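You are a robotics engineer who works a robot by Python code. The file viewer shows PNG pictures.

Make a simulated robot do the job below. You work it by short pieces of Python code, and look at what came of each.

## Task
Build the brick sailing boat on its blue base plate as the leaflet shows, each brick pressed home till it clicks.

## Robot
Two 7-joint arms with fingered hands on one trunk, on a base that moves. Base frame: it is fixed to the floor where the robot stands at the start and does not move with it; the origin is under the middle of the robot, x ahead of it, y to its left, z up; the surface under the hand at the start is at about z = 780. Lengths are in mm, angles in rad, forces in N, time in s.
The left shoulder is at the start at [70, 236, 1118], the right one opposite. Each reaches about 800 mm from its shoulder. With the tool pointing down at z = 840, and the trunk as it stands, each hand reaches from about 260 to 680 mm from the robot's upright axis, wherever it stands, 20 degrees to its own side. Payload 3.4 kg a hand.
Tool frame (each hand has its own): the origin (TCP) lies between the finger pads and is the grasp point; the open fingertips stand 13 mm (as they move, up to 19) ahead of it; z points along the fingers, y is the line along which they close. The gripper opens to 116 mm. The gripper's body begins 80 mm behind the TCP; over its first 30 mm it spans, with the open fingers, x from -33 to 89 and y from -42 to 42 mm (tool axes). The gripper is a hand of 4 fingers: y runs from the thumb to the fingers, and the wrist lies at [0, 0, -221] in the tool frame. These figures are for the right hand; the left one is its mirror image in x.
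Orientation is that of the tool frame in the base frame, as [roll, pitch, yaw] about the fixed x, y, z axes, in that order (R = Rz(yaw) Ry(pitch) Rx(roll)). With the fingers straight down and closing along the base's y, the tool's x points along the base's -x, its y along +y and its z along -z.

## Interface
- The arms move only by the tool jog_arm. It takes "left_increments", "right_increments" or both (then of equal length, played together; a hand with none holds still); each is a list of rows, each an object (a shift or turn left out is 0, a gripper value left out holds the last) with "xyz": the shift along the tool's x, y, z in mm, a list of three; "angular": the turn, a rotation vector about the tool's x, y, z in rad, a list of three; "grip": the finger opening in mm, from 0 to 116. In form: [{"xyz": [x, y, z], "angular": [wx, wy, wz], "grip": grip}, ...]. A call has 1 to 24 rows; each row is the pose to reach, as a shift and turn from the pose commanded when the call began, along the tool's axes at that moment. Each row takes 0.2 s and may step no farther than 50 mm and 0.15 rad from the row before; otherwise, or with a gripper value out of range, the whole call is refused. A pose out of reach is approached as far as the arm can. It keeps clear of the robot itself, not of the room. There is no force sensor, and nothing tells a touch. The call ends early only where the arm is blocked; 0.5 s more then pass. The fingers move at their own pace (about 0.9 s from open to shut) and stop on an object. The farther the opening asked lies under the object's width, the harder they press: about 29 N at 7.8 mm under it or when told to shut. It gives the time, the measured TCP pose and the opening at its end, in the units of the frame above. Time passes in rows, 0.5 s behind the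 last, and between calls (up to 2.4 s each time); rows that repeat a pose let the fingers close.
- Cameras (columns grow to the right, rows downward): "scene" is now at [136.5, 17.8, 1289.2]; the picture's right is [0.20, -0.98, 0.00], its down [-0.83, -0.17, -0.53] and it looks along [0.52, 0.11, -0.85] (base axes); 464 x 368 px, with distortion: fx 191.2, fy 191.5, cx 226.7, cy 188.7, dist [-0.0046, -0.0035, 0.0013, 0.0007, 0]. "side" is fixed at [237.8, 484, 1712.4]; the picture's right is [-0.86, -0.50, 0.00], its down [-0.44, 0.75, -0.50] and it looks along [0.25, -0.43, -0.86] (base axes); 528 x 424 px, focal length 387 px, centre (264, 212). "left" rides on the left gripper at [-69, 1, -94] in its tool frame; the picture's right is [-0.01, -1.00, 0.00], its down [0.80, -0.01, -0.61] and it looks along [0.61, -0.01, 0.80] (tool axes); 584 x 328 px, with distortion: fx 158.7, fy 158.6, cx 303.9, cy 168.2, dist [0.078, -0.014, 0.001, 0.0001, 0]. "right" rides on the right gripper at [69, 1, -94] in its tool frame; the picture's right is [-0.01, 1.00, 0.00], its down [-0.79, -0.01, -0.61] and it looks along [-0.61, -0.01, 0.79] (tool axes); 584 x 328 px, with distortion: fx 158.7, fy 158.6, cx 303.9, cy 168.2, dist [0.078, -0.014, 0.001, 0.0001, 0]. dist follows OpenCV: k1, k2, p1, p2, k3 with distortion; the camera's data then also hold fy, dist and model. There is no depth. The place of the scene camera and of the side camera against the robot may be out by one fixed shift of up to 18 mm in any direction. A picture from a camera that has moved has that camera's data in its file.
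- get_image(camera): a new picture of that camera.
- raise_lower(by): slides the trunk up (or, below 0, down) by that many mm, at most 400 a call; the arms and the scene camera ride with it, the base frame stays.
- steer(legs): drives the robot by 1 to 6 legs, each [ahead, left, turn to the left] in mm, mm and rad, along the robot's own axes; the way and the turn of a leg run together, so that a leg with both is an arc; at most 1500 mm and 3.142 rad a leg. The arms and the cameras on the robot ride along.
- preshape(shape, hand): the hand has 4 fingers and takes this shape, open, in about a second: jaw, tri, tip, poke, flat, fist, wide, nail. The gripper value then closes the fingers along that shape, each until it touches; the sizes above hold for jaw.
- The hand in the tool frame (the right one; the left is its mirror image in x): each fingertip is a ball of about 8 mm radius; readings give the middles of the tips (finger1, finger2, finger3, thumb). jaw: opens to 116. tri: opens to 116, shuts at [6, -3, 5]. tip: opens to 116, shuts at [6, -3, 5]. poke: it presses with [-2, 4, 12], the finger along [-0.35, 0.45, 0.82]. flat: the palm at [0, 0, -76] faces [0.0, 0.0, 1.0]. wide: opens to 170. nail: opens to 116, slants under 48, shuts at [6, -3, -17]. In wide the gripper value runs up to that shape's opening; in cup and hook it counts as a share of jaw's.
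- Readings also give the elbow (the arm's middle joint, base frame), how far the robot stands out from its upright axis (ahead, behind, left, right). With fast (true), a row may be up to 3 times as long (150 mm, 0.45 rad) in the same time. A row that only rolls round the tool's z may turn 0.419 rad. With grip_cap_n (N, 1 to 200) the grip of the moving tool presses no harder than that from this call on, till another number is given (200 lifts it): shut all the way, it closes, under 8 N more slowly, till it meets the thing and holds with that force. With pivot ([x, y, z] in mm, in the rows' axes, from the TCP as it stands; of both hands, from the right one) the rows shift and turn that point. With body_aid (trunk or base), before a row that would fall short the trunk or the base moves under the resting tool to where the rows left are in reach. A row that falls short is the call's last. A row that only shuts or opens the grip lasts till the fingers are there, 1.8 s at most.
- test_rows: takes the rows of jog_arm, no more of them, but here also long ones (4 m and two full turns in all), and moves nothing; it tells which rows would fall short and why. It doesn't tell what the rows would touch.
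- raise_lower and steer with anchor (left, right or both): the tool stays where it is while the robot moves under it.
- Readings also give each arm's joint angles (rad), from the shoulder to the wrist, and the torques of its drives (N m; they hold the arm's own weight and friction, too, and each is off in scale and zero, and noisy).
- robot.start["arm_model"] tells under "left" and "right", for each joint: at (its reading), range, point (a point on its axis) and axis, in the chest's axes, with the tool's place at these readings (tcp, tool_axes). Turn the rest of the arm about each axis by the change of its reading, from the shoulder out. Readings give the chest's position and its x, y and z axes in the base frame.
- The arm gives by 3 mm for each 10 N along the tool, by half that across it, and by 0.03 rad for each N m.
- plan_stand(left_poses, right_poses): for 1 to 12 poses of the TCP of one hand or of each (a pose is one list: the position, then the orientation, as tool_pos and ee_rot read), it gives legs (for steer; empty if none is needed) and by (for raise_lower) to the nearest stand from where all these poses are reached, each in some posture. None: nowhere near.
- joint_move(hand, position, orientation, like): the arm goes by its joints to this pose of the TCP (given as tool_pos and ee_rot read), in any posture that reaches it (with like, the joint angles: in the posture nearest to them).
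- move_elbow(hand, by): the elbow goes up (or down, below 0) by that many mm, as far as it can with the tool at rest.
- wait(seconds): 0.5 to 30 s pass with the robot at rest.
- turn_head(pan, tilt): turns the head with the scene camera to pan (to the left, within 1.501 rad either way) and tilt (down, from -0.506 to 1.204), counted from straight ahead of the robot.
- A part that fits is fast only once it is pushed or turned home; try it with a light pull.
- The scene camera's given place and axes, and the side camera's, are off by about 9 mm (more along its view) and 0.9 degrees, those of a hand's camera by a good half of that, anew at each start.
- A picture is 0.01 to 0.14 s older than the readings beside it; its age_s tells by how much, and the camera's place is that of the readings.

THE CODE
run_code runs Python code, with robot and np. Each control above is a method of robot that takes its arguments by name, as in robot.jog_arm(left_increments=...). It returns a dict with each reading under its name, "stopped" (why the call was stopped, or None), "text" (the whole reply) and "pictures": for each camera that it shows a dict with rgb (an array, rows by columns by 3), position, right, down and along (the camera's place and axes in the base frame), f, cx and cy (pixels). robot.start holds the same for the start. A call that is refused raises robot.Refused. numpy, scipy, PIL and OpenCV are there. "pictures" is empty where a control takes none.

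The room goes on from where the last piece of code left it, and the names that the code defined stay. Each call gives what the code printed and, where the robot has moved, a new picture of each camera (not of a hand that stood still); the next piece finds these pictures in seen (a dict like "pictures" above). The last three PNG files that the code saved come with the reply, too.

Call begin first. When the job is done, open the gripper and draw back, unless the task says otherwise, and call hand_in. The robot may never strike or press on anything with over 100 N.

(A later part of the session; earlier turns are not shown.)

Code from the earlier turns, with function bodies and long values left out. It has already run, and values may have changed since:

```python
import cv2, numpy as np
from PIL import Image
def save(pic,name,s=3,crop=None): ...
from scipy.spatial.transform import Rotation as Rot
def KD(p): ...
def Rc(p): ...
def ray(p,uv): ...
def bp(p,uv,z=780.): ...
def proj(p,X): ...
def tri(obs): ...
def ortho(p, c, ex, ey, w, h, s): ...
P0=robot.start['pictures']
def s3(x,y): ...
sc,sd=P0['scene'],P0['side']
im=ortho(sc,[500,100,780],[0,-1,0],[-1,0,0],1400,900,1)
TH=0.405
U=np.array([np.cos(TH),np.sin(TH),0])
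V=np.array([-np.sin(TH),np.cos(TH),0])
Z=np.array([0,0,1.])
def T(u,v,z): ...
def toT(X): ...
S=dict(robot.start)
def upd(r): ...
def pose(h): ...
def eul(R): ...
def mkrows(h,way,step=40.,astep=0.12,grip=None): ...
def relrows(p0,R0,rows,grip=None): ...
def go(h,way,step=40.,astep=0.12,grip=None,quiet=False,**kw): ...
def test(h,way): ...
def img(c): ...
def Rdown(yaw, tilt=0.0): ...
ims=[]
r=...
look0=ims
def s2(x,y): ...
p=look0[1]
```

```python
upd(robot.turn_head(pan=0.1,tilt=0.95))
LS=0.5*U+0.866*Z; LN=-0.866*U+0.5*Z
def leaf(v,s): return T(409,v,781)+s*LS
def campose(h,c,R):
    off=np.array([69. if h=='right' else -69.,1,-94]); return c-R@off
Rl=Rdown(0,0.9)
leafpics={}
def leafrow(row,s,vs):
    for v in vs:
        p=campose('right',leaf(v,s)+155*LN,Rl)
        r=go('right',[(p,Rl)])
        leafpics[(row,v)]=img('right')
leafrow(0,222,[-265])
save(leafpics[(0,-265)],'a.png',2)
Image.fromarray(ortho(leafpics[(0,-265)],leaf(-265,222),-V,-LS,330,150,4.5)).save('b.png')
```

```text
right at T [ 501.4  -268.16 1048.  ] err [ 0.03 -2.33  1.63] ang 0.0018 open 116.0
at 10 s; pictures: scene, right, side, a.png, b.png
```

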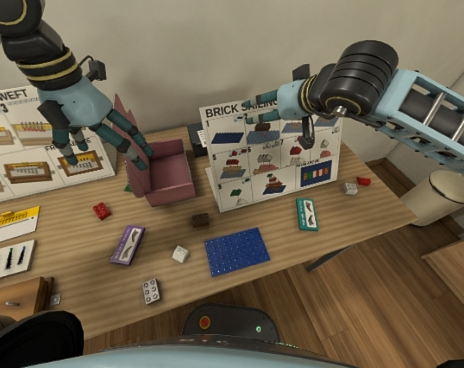

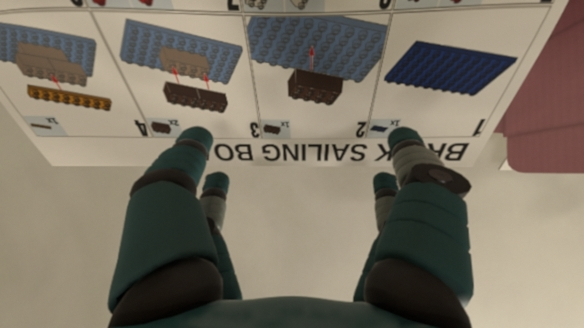

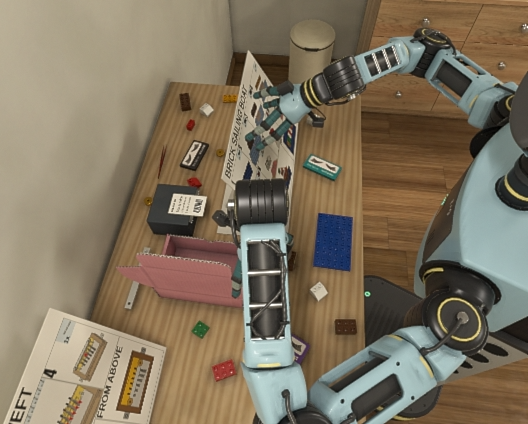

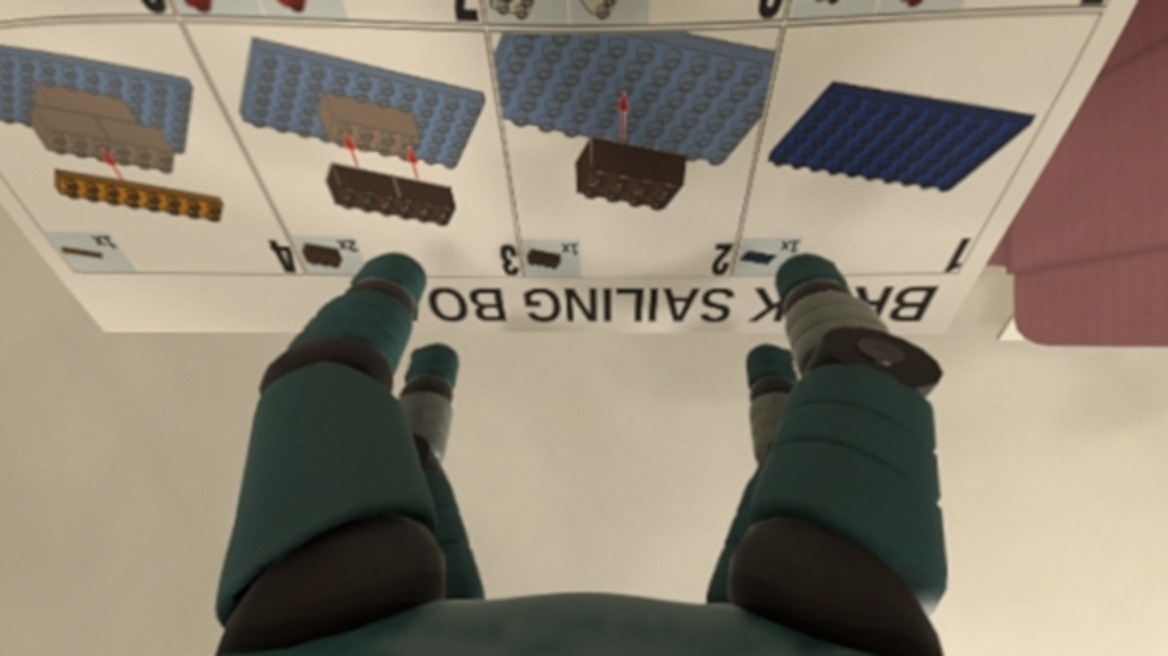

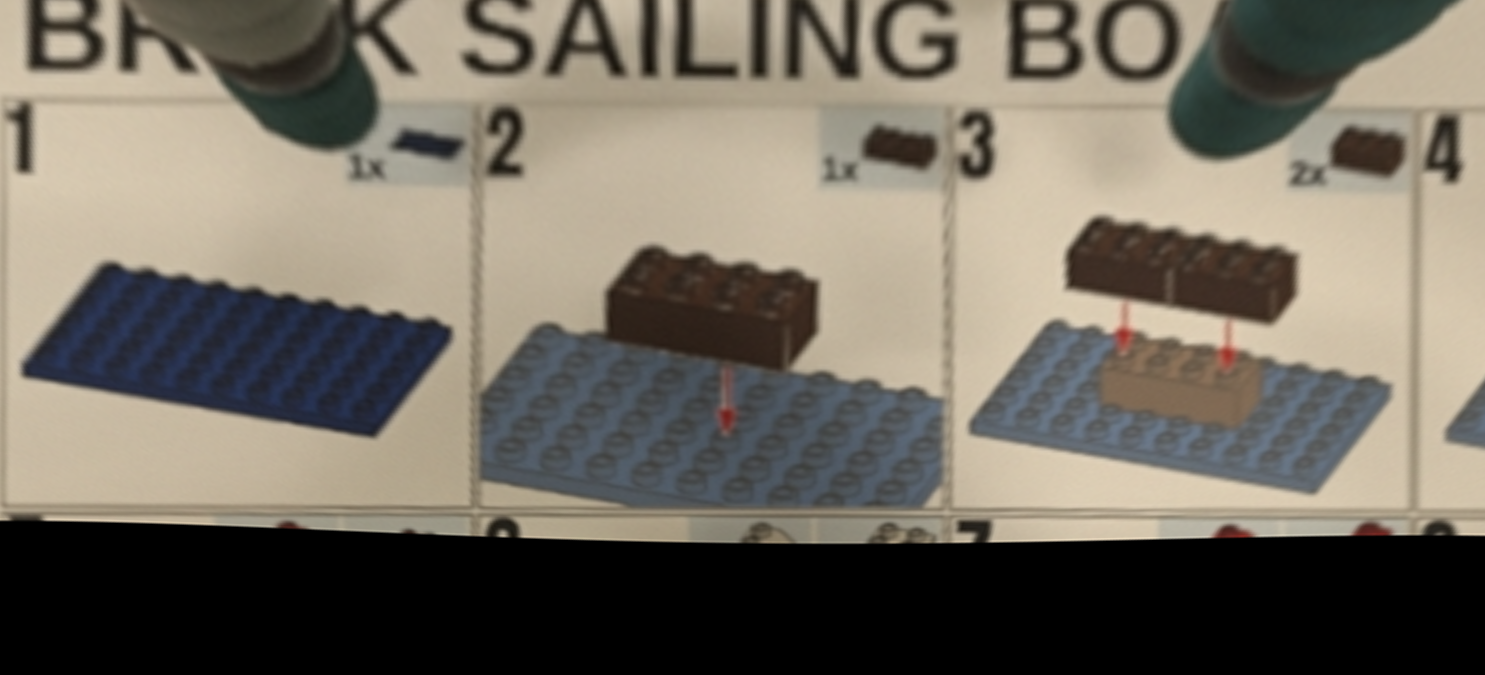

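```python
def leafrow(row,s,vs,d=140):
    for v in vs:
        p=campose('right',leaf(v,s)+d*LN,Rl)
        r=go('right',[(p,Rl)])
        leafpics[(row,v)]=img('right')
leafrow(0,222,[-425])
leafrow(1,132,[-425,-215])
leafrow(2,45,[-215,-425])
for row,s,n in [(0,230,'a'),(1,140,'b'),(2,52,'c')]:
    ims=[ortho(leafpics[(row,v if (row,v) in leafpics else -265)],leaf(v,s),-V,-LS,220,100,6) for v in (-215,-425)]
    Image.fromarray(np.vstack(ims)).save(n+'.png')
```

```text
right at T [ 516.34 -426.45 1036.9 ] err [ 1.15  0.01 -1.97] ang 0.002 open 116.0
right at T [ 467.33 -424.8   961.4 ] err [-3.19 -0.06  0.47] ang 0.004 open 116.0
right at T [ 471.98 -216.48  959.9 ] err [ 1.75  0.23 -1.03] ang 0.002 open 116.0
right at T [ 424.5  -215.82  888.4 ] err [-2.17 -0.73  2.81] ang 0.0079 open 116.0
right at T [ 429.96 -426.95  886.8 ] err [3.29 0.38 1.21] ang 0.0036 open 116.0
at 18 s; pictures: scene, right, side, a.png, b.png, c.png
```

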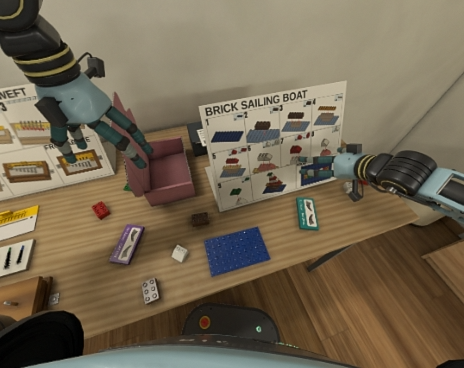

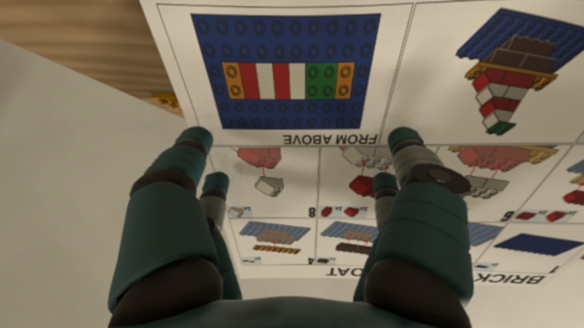

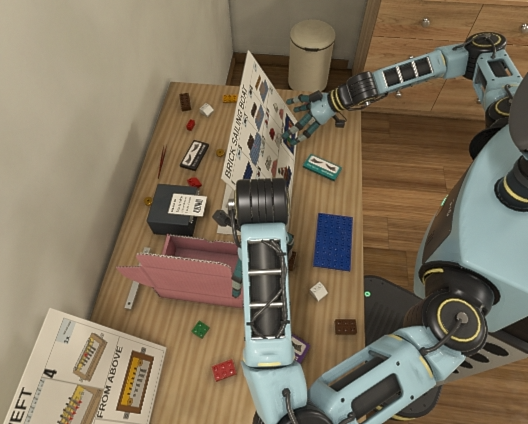

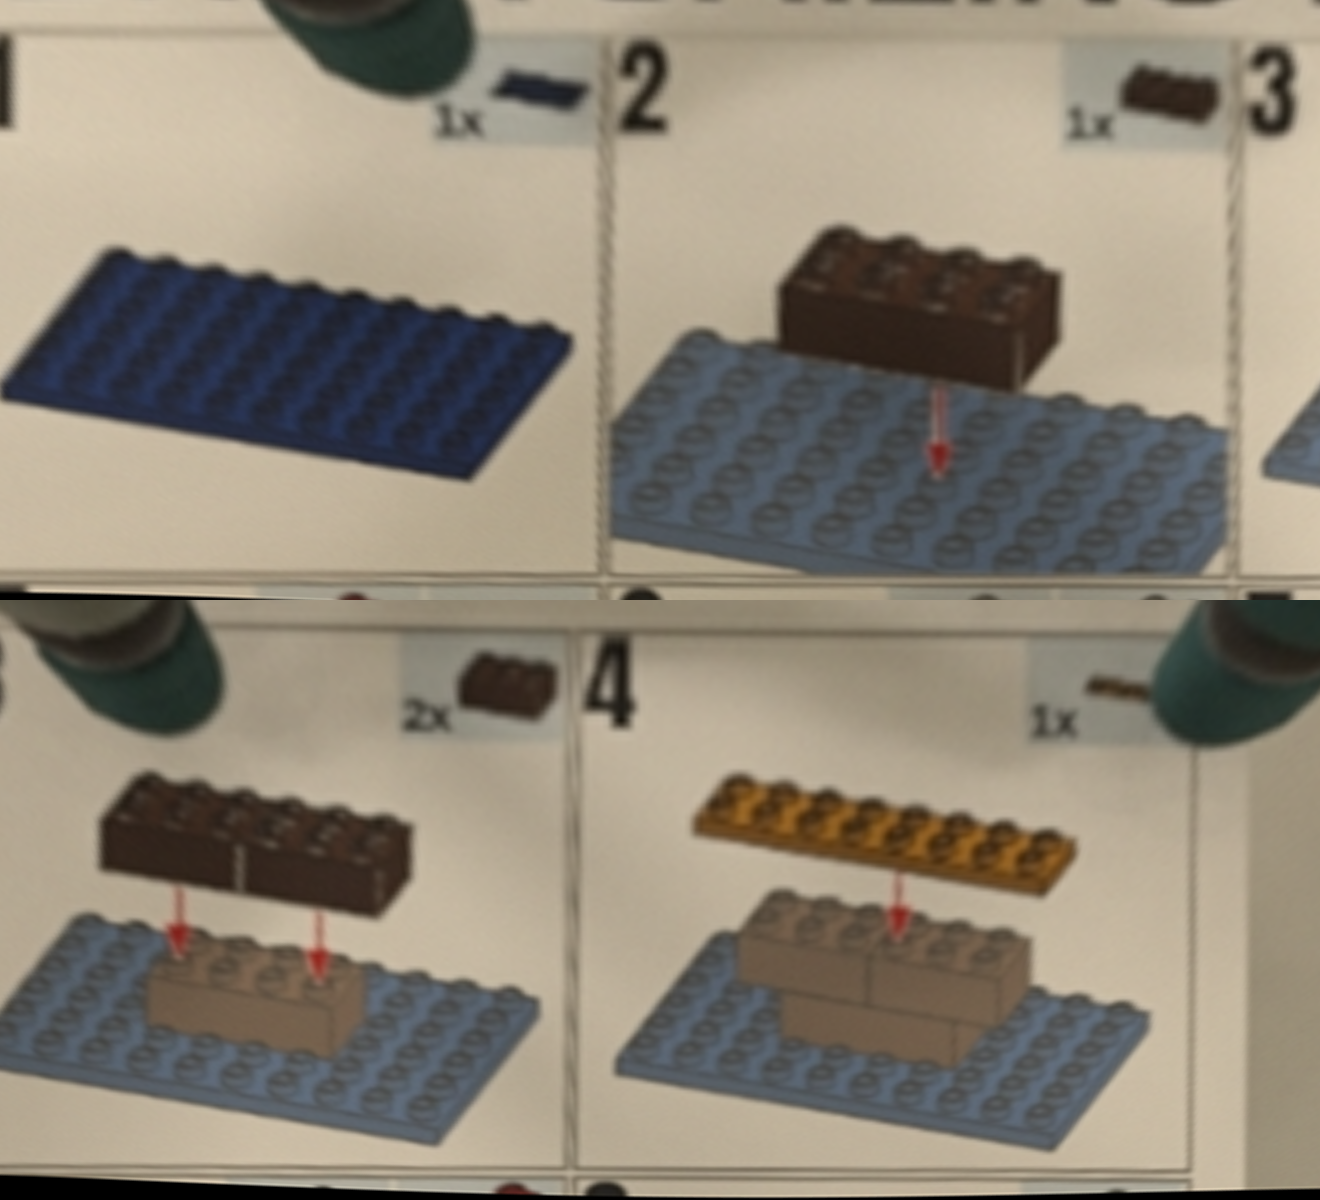

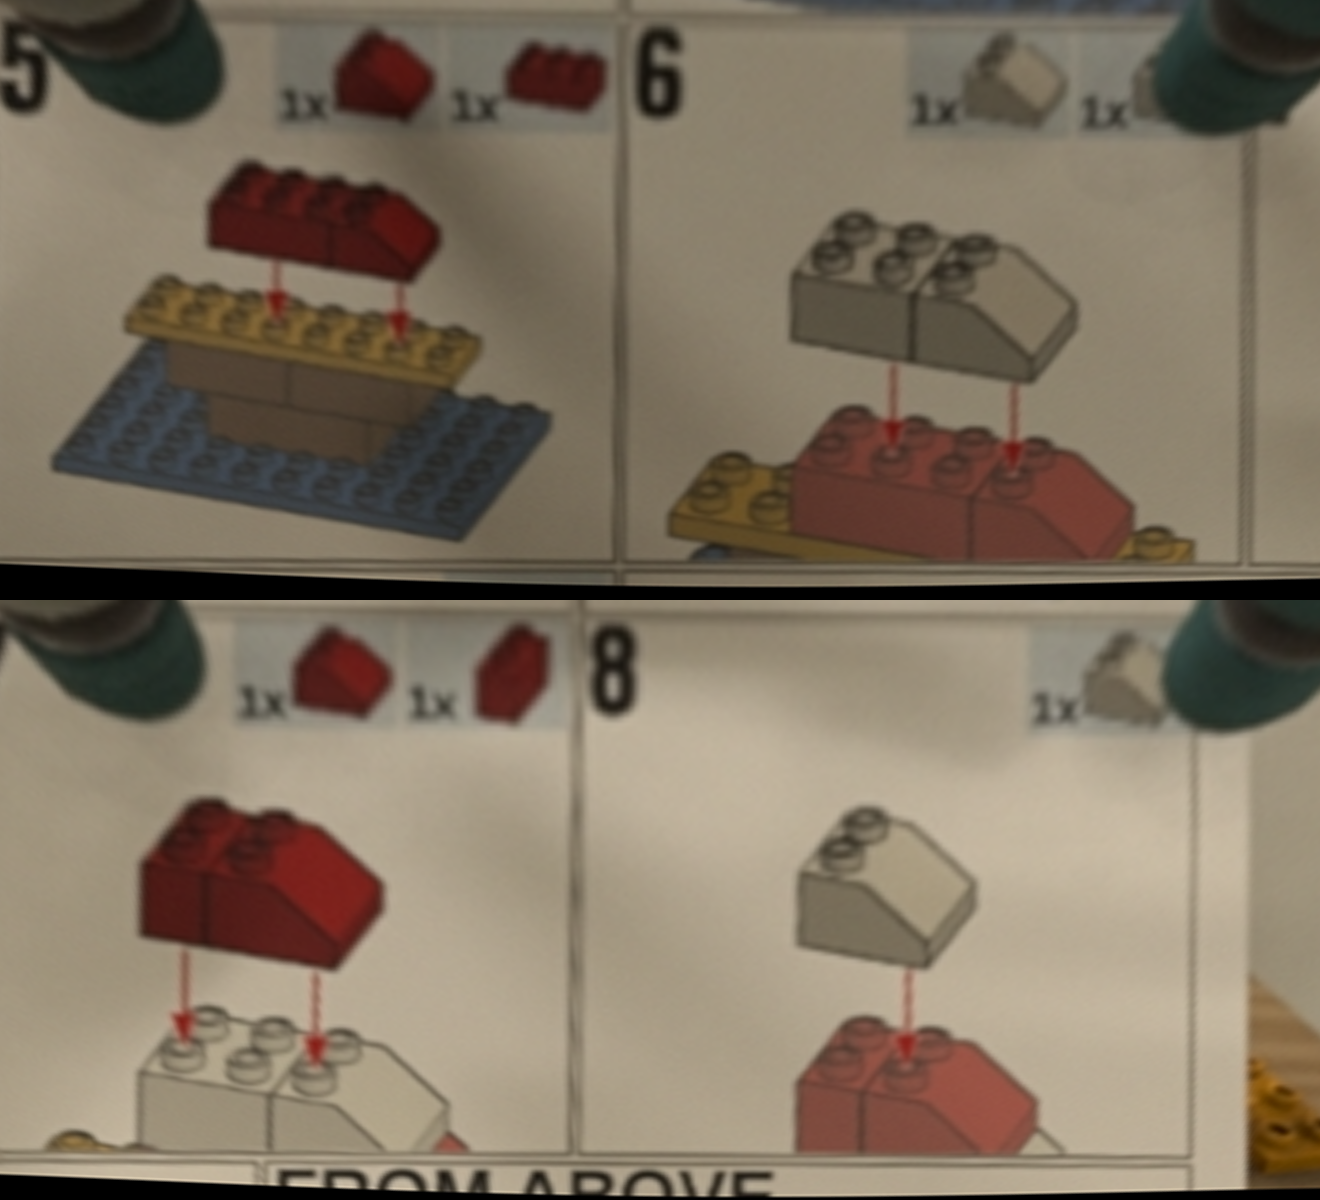

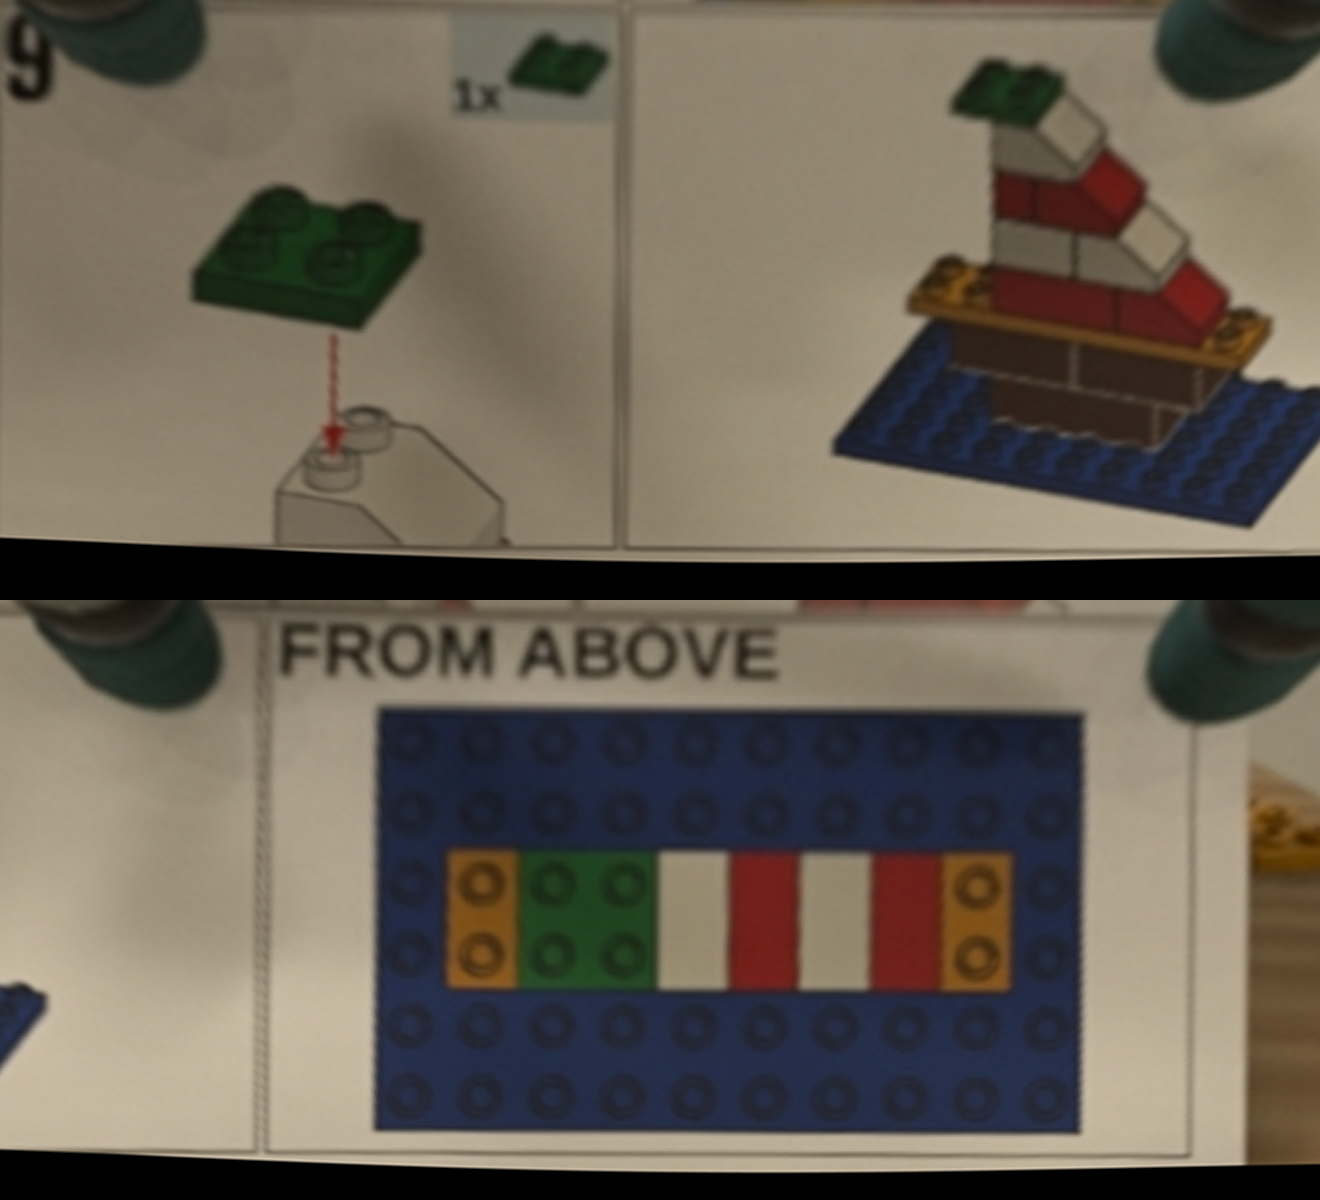

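```python
go('right',[(T(380,-400,960),Rl),(T(340,-330,1000),Rdown(0.3,0.2))])
upd(robot.turn_head(pan=-1.5,tilt=0.8)); a=img('scene')
upd(robot.turn_head(pan=1.5,tilt=0.8)); b=img('scene')
save(a,'a.png',2);save(b,'b.png',2)
look1=[a,b]
print(toT(bp(look0[0],s2(842,607),750)),toT(bp(look0[0],s2(842,607),450)),toT(bp(look0[0],s2(820,655),0)))
upd(robot.turn_head(pan=0.1,tilt=0.95))
print(S['right_joint angles'],S['stands out'])
```

```text
right at T [ 338.   -328.01  997.8 ] err [-2.62  1.04 -2.2 ] ang 0.0103 open 116.0
[-491.33 -305.14  750.  ] [-773.99 -397.96  450.  ] [-1031.21  -416.19     0.  ]
[1.539, 0.96, -1.222, 2.061, -1.52, 1.677, 1.958] [510.0, 263.0, 549.0, 514.0]
at 28 s; pictures: scene, right, side, a.png, b.png
```

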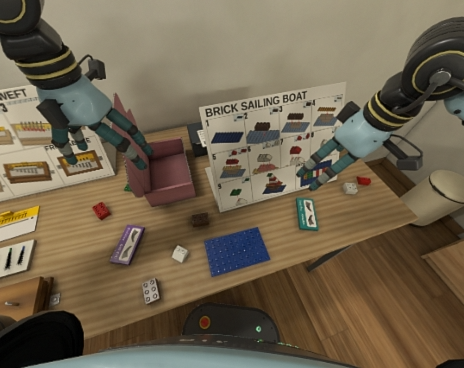

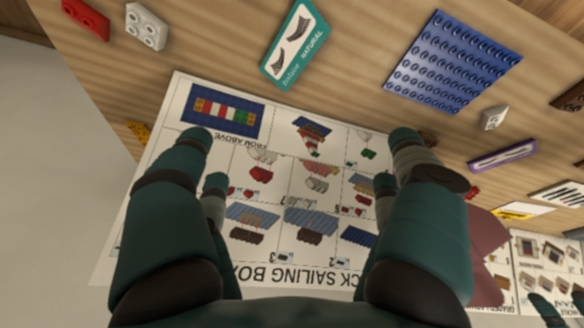

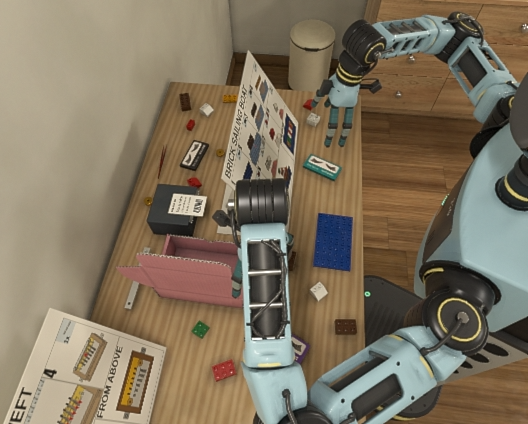

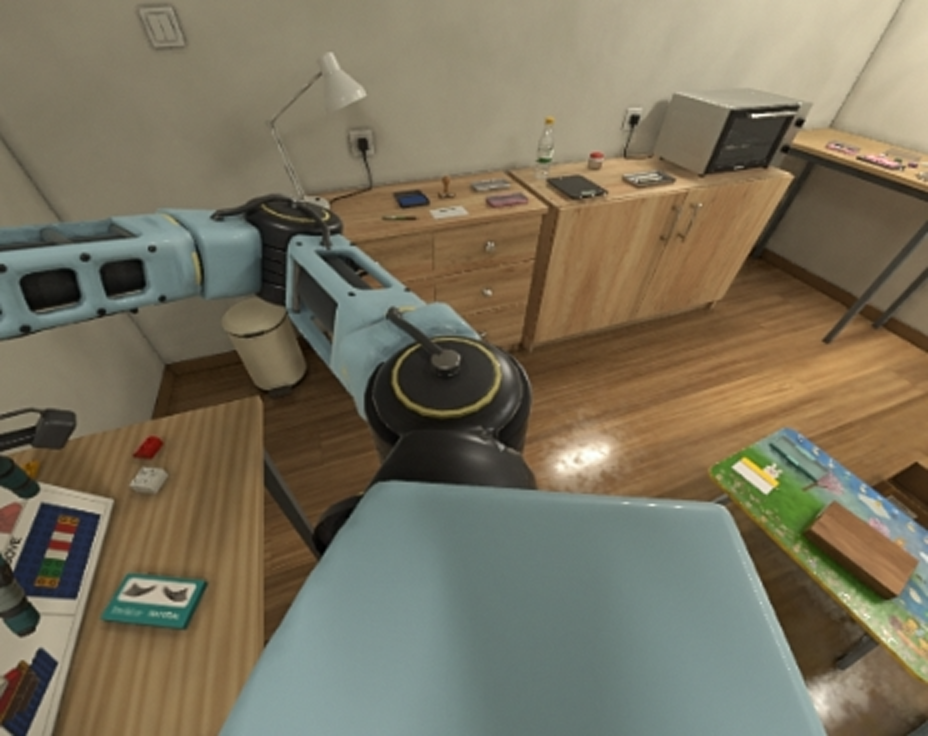

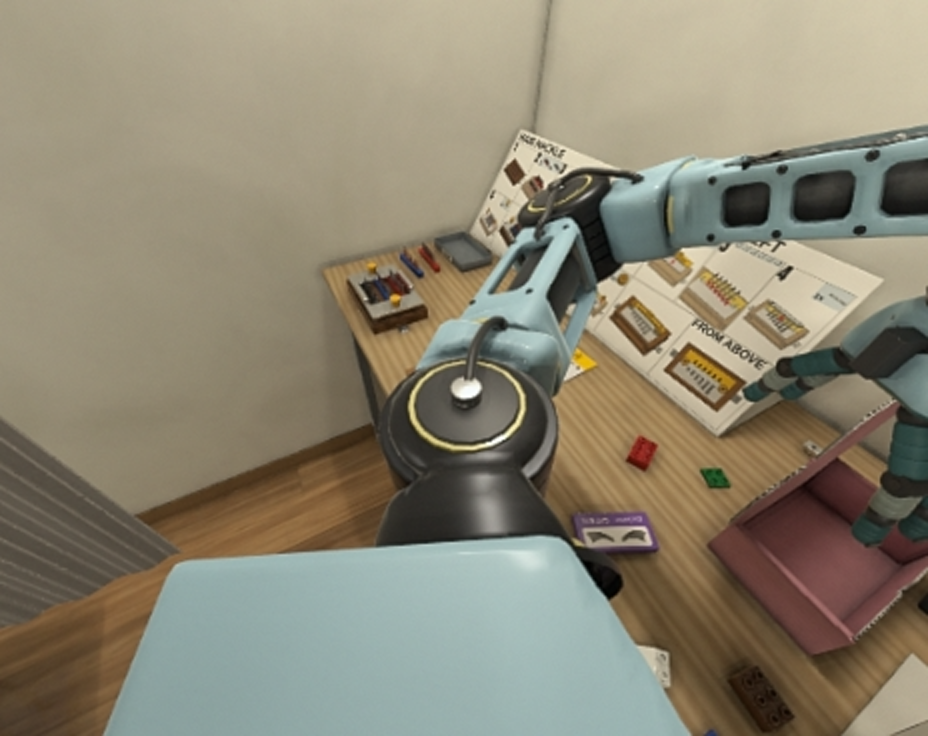

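```python
a=look1[0]
print(a['position'],look0[0]['position'])
print(tri([(look0[0],s2(842,607)),(a,s2(710,470))]))
for z in (450,550,650,750):
    print(z,toT(bp(a,[s2(710,470),s2(785,428),s2(927,685)],z)).round())
print('legs',toT(bp(a,[s2(840,665),s2(700,510)],0)))
print(toT(bp(look1[1],[s2(180,552),s2(0,625),s2(135,515)],0)))
```

```text
[  60.5 -101.7 1311.5] [  92.7 -100.4 1319.9]
(array([-673.25, -770.68,  289.76]), [1.0388576042979187, 0.7736390760510617])
450 [[ -773.  -388.   450.]
 [-1077.  -424.   450.]
 [ -814.    90.   450.]]
550 [[-682. -357.  550.]
 [-950. -389.  550.]
 [-717.   66.  550.]]
650 [[-590. -325.  650.]
 [-823. -353.  650.]
 [-621.   42.  650.]]
750 [[-499. -294.  750.]
 [-696. -317.  750.]
 [-525.   18.  750.]]
legs [[-1060.8     81.03     0.  ]
 [-1026.01  -412.67     0.  ]]
[[-502.24  911.02    0.  ]
 [-996.61  922.63    0.  ]
 [-645.16 1128.3     0.  ]]
at 28 s; pictures: none, as the robot has not moved
```

```python
def basepose():
    x,y,h=S['robot x, y, heading']; t=toT(np.array([x,y,0.])); return t[0],t[1],h-TH
def drive(pts):
    # pts: list of (u,v,heading) ; translation and turn done as separate legs
    for u,v,hd in pts:
        x,y,h=S['robot x, y, heading']
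        d=T(u,v,0)[:2]-np.array([x,y]); c,s=np.cos(h),np.sin(h)
        legs=[]
        if np.linalg.norm(d)>8: legs.append([float(c*d[0]+s*d[1]),float(-s*d[0]+c*d[1]),0.])
        if hd is not None and abs(hd+TH-h)>0.015: legs.append([0.,0.,float(hd+TH-h)])
        if legs:
            r=upd(robot.steer(legs=legs))
            print('base',np.array(basepose()))
            if r.get('stopped'): return r
upd(robot.raise_lower(by=40))
drive([(-130,-80,0)])
upd(robot.turn_head(pan=0.,tilt=0.95))
for h in ('left','right'): print(toT(pose(h)[0]),S[h+'_joint angles'])
for yaw in (1.571,-1.571):
    print(test('right',[(T(283,-119,900),Rdown(yaw)),(T(283,-119,800),Rdown(yaw))]))
```

```text
base [-133.92  -81.42   -0.  ]
[ 239.98  181.64 1093.3 ] [1.63, 1.162, -1.093, 2.091, 1.878, -2.014, 2.574]
[ 305.44 -251.17 1039.4 ] [1.574, 0.96, -1.248, 2.056, -1.503, 1.674, 1.96]
every row is in reach
right fingertips at the last pose, as now bent (base frame): [[254.0, -41.0, 794.0], [239.0, -6.0, 794.0], [360.0, 46.0, 793.0], [375.0, 11.0, 793.0]]
right hand would fall short: row 1, 2 (row 1: joint 3, 7 at its end (1 is at the shoulder); short by 93.0 mm and 1.082 rad; another posture of the arm reaches the last pose; with body_aid the robot looks for a place from which the rows are in reach)
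right fingertips at the last pose, as now bent (base frame): [[360.0, 46.0, 793.0], [375.0, 11.0, 793.0], [254.0, -41.0, 794.0], [239.0, -6.0, 794.0]]
at 33 s; pictures: scene, right, left, side
```

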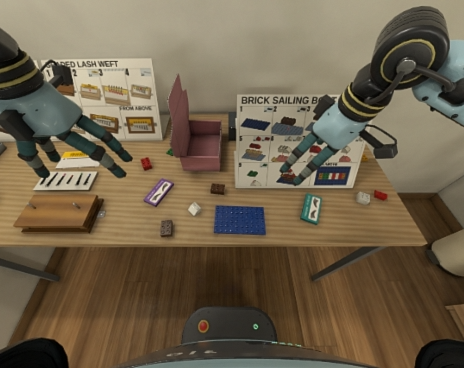

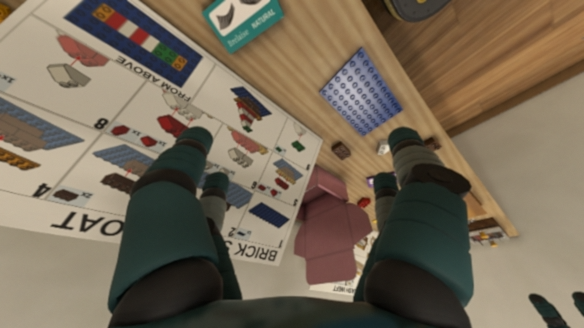

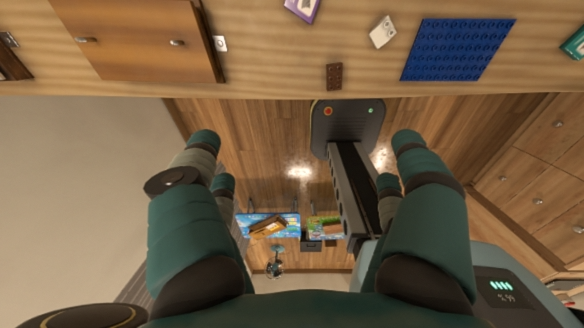

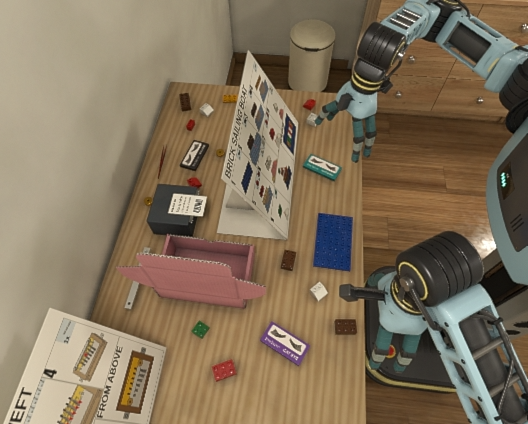

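```python
H=np.pi/2
cal=[]
def snap(h,tag=None):
    r=upd(robot.get_image(camera=h)); p=r['pictures'][h]
    p['tp'],p['tR']=pose(h); p['hand']=h; p['tag']=tag
    p['tips']=np.array(S[h+'_fingertips']);p['open']=S[h+'_opening'];p['q']=S[h+'_joint angles']
    return p
go('right',[(T(283,-119,900),Rdown(H))])
p=snap('right');cal.append(p);save(p,'a.png',3)
print(p['tR'].T@(p['position']-p['tp']),p['tR'].T@Rc(p))
go('right',[(T(283,-119,840),Rdown(H))])
p=snap('right');cal.append(p);save(p,'b.png',3)
print(p['tR'].T@(p['position']-p['tp']),p['tR'].T@Rc(p))
for i in range(3):
    upd(robot.wait(seconds=0.5));print(S['right_tool_pos'],S['right_ee_rot'],S['right_joint angles'],S['right_joint torques'])
print(robot.get_image(camera='right').keys())
```

```text
right at T [ 283.22 -117.5   896.8 ] err [-0.39  1.47 -3.2 ] ang 0.0054 open 116.0
[ 70.92   0.76 -95.51] [[-0.01 -0.79 -0.61]
 [ 1.   -0.01 -0.01]
 [-0.   -0.61  0.79]]
right at T [ 283.79 -118.94  841.9 ] err [0.71 0.37 1.9 ] ang 0.0037 open 116.0
[ 71.43   2.35 -94.18] [[-0.01 -0.79 -0.61]
 [ 1.   -0.01 -0.01]
 [-0.   -0.61  0.79]]
[308.0, 2.7, 841.6] [-3.138, 0.002, -1.166] [1.321, 0.449, -1.583, 1.796, -1.822, 1.499, 1.356] [15.26, -0.3, 3.86, 1.67, -0.06, 0.0, -0.23]
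[308.0, 2.7, 841.6] [-3.138, 0.002, -1.166] [1.321, 0.449, -1.583, 1.796, -1.822, 1.499, 1.356] [15.18, -0.34, 4.11, 1.39, -0.05, 0.0, -0.17]
[308.0, 2.7, 841.6] [-3.138, 0.002, -1.166] [1.321, 0.449, -1.583, 1.796, -1.822, 1.499, 1.356] [15.48, -0.82, 4.02, 1.58, -0.07, 0.0, -0.22]
dict_keys(['stopped', 'text', 'taken', 'pictures'])
at 38 s; pictures: scene, right, side, a.png, b.png
```

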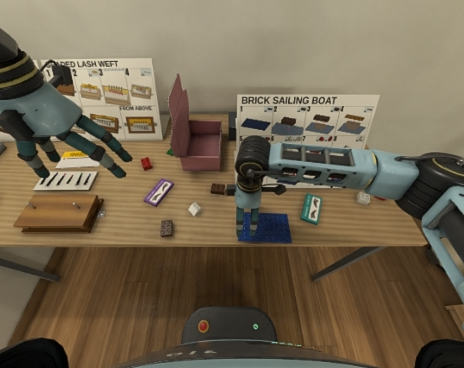

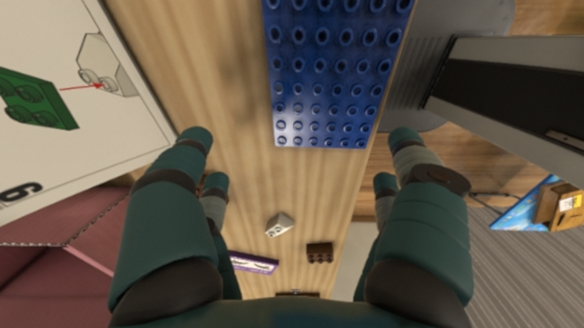

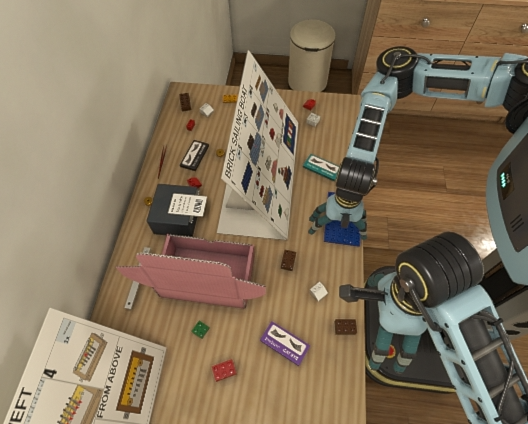

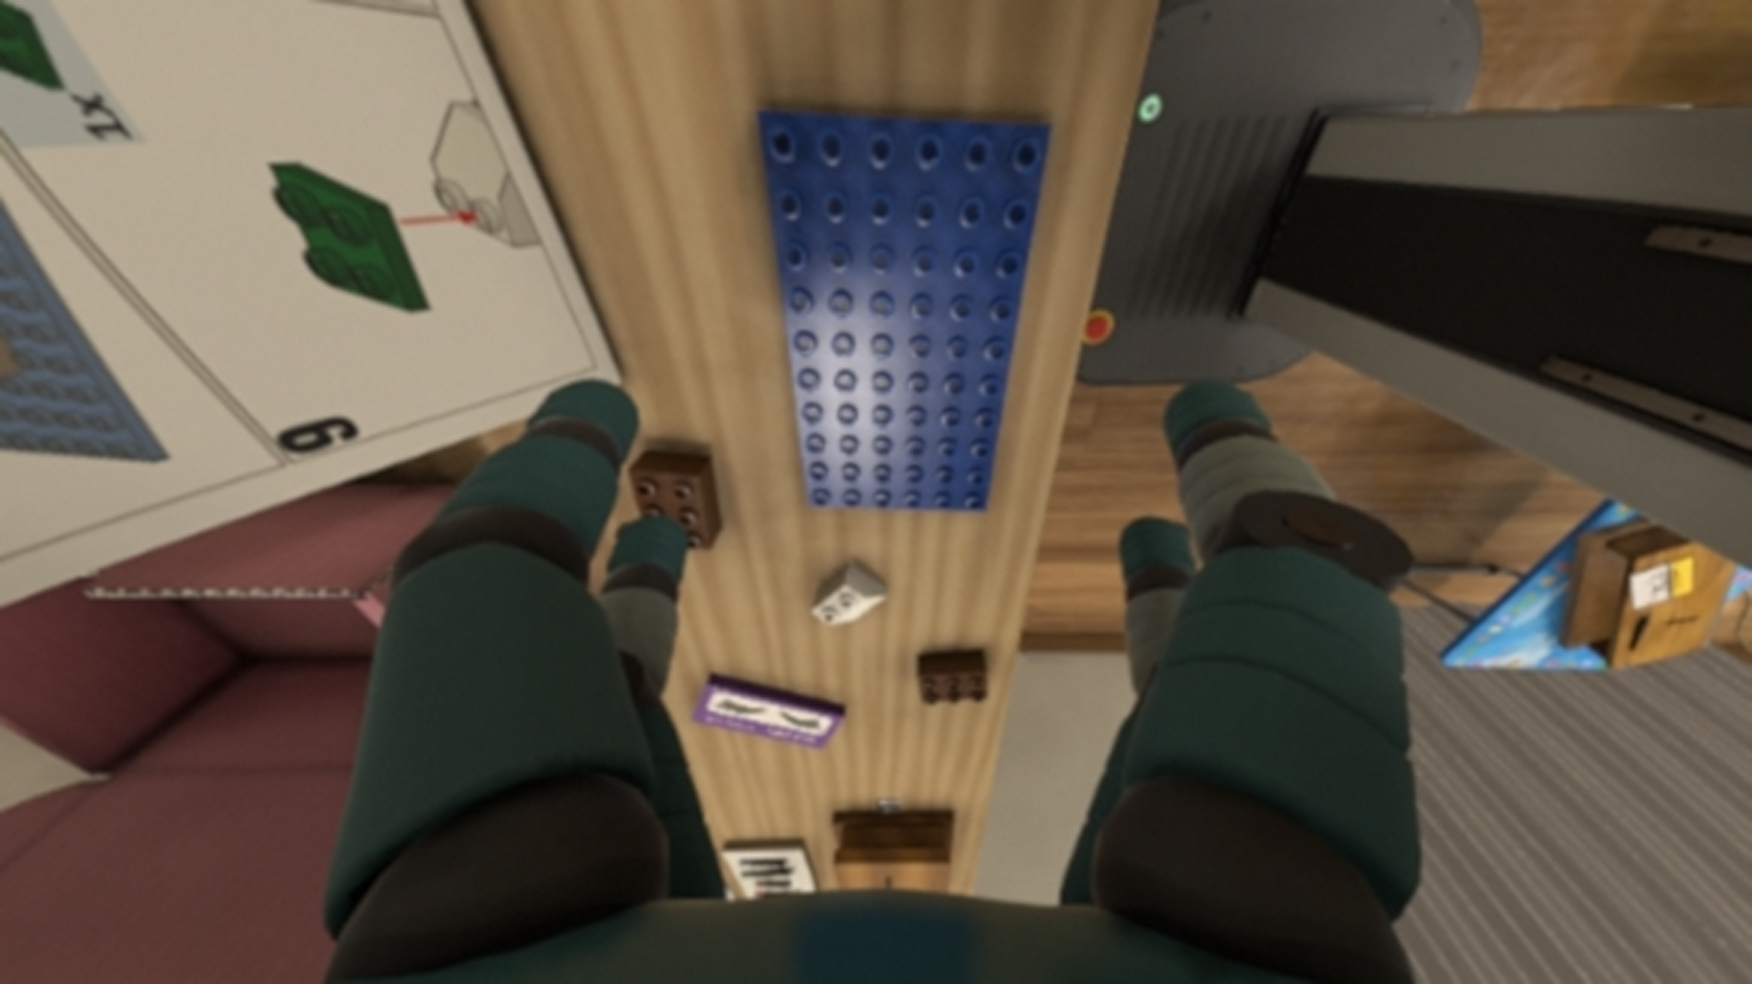

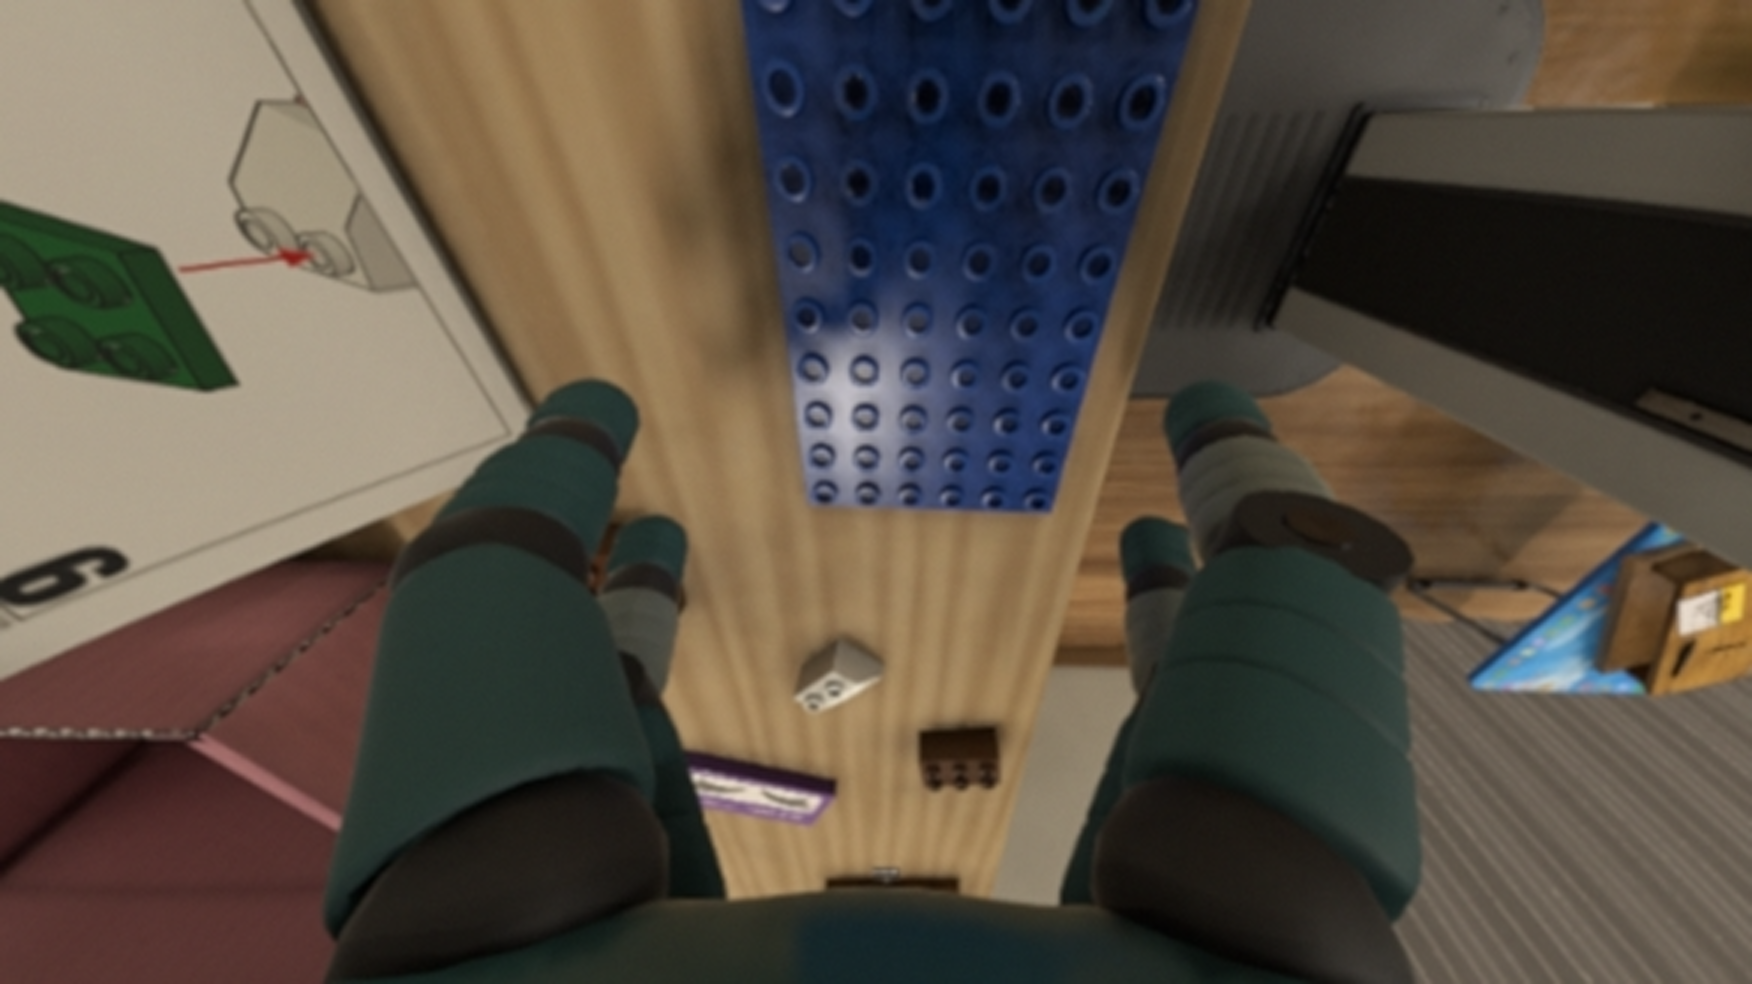

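```python
CMD={}
def resync(h):
    upd(robot.wait(seconds=0.5)); CMD[h]=pose(h)
def mkrows(h,way,step=40.,astep=0.12):
    pa,Ra=CMD[h]; rows=[]
    for pb,Rb in way:
        pb=np.array(pb,float)
        if Rb is None: Rb=Ra
        w=Rot.from_matrix(Ra.T@Rb).as_rotvec()
        n=max(1,int(np.ceil(max(np.linalg.norm(pb-pa)/step,np.linalg.norm(w)/astep)-1e-6)))
        for i in range(1,n+1):
            rows.append((pa+(pb-pa)*i/n,Ra@Rot.from_rotvec(w*i/n).as_matrix()))
        pa,Ra=pb,Rb
    return rows
class Short(Exception): pass
LAST={}
def go(h,way,step=40.,astep=0.12,grip=None,quiet=False,hold=1,tol=8,**kw):
    rows=mkrows(h,way,step,astep); rows+=[rows[-1]]*hold
    for i in range(0,len(rows),24):
        ch=rows[i:i+24]; p0,R0=CMD[h]
        r=upd(robot.jog_arm(**{h+'_increments':relrows(p0,R0,ch,grip)},**kw)); LAST['r']=r
        CMD[h]=ch[-1]; p0,R0=ch[-1]
        p,R=pose(h)
        e=np.linalg.norm(p-p0); ea=Rot.from_matrix(R@R0.T).as_rotvec()
        if r.get('stopped') or e>tol or np.linalg.norm(ea)>0.08:
            print('SHORT',toT(p),toT(p-p0),ea,r['text'][:300]); CMD[h]=(p,R); raise Short()
    if not quiet: print(h,'at',toT(p),'err',toT(p-p0),'mrad',(toT(ea)*1000).round(),'open',S[h+'_opening'])
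    return r
def snap(h,tag=None):
    p=robot.get_image(camera=h)['pictures'][h]
    p['tp'],p['tR']=pose(h); p['hand']=h; p['tag']=tag; p['cp'],p['cR']=CMD[h]
    p['tips']=np.array(S[h+'_fingertips']);p['open']=S[h+'_opening'];p['q']=S[h+'_joint angles']
    return p
resync('right');resync('left')
cal=[]
for u,v,z,yaw,tilt in [(283,-119,840,H,0),(283,-135,815,H,0),(270,-150,860,H,0),(283,-119,900,H,0),(283,-119,850,H-0.6,0),(275,-119,850,H+0.6,0),(283,-90,850,H,0.4),(283,-160,850,H,-0.25),(300,-119,860,0.2,0.2),(283,-119,840,H,0)]:
    r=go('right',[(T(u,v,z),Rdown(yaw,tilt))],hold=2)
    p=snap('right');cal.append(p)
    q=r['pictures']['right']
    print('   ',p['tR'].T@(p['position']-p['tp']),p['tR'].T@(q['position']-p['tp']),p['cR'].T@(p['position']-p['cp']))
```

```text
right at [ 281.05 -120.27  841.  ] err [-1.95 -1.27  1.  ] mrad [ 2. -4. -0.] open 116.0
Traceback (most recent call last):
  File "code11", line 40, in <module>
    q=r['pictures']['right']
      ~~~~~~~~~~~~~^^^^^^^^^
KeyError: 'right'
at 40 s; pictures: scene, side
```

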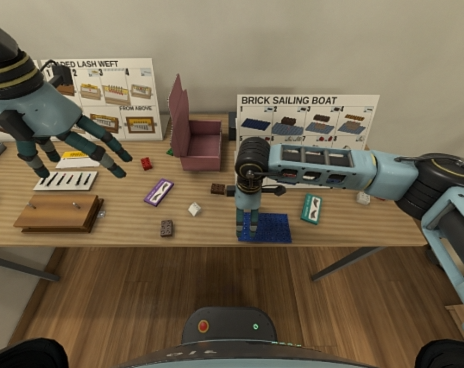

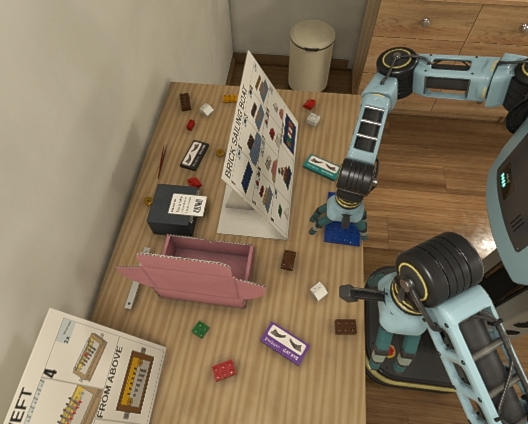

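```python
cal=[]
for u,v,z,yaw,tilt in [(283,-135,815,H,0),(270,-150,860,H,0),(283,-119,900,H,0),(283,-119,850,H-0.6,0),(275,-119,850,H+0.6,0),(283,-90,850,H,0.4),(283,-160,850,H,-0.25),(300,-119,860,0.2,0.2),(283,-119,840,H,0)]:
    r=go('right',[(T(u,v,z),Rdown(yaw,tilt))],hold=2)
    p=snap('right');cal.append(p)
    print('   ',p['tR'].T@(p['position']-p['tp']),p['cR'].T@(p['position']-p['cp']))
def grid(ims,nc):
    ims=[i['rgb'] if isinstance(i,dict) else i for i in ims]
    while len(ims)%nc: ims.append(np.zeros_like(ims[0]))
    return np.vstack([np.hstack(ims[i:i+nc]) for i in range(0,len(ims),nc)])
save(grid(cal,3),'a.png',1)
```

```text
right at [ 280.55 -135.39  816.8 ] err [-2.45 -0.39  1.8 ] mrad [ 2.  1. -0.] open 116.0
    [ 70.81   0.67 -93.34] [ 71.39   3.08 -95.  ]
right at [ 267.51 -150.58  861.1 ] err [-2.49 -0.58  1.1 ] mrad [ 2. -2. -0.] open 116.0
    [ 71.18   0.62 -93.94] [ 71.95   3.27 -94.9 ]
right at [ 281.93 -120.75  900.8 ] err [-1.07 -1.75  0.8 ] mrad [-0. -2. -0.] open 116.0
    [ 70.2    1.31 -95.  ] [ 71.95   2.55 -95.8 ]
right at [ 281.74 -119.15  851.1 ] err [-1.26 -0.15  1.1 ] mrad [ 2.  1. -0.] open 116.0
    [ 70.57  -0.77 -93.57] [ 71.5    0.04 -94.6 ]
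right at [ 273.89 -118.94  850.2 ] err [-1.11  0.06  0.2 ] mrad [-1. -0.  2.] open 116.0
    [ 70.63   1.94 -93.13] [ 69.86   2.64 -93.4 ]
right at [281.2  -90.74 850.3 ] err [-1.8  -0.74  0.3 ] mrad [1. 1. 1.] open 116.0
    [ 70.06   1.67 -94.33] [ 70.72   3.25 -94.83]
right at [ 282.28 -161.05  850.3 ] err [-0.72 -1.05  0.3 ] mrad [-5.  4. -3.] open 116.0
    [ 69.92   1.62 -94.41] [ 70.54   2.   -94.79]
right at [ 299.18 -120.1   860.7 ] err [-0.82 -1.1   0.7 ] mrad [ 6.  2. -1.] open 116.0
    [ 69.4    0.06 -94.38] [ 70.17  -1.27 -95.34]
right at [ 283.03 -121.23  839.8 ] err [ 0.03 -2.23 -0.2 ] mrad [ 4.  2. -0.] open 116.0
    [ 68.65   1.55 -93.77] [ 71.25   1.38 -93.3 ]
at 57 s; pictures: scene, side, a.png
```

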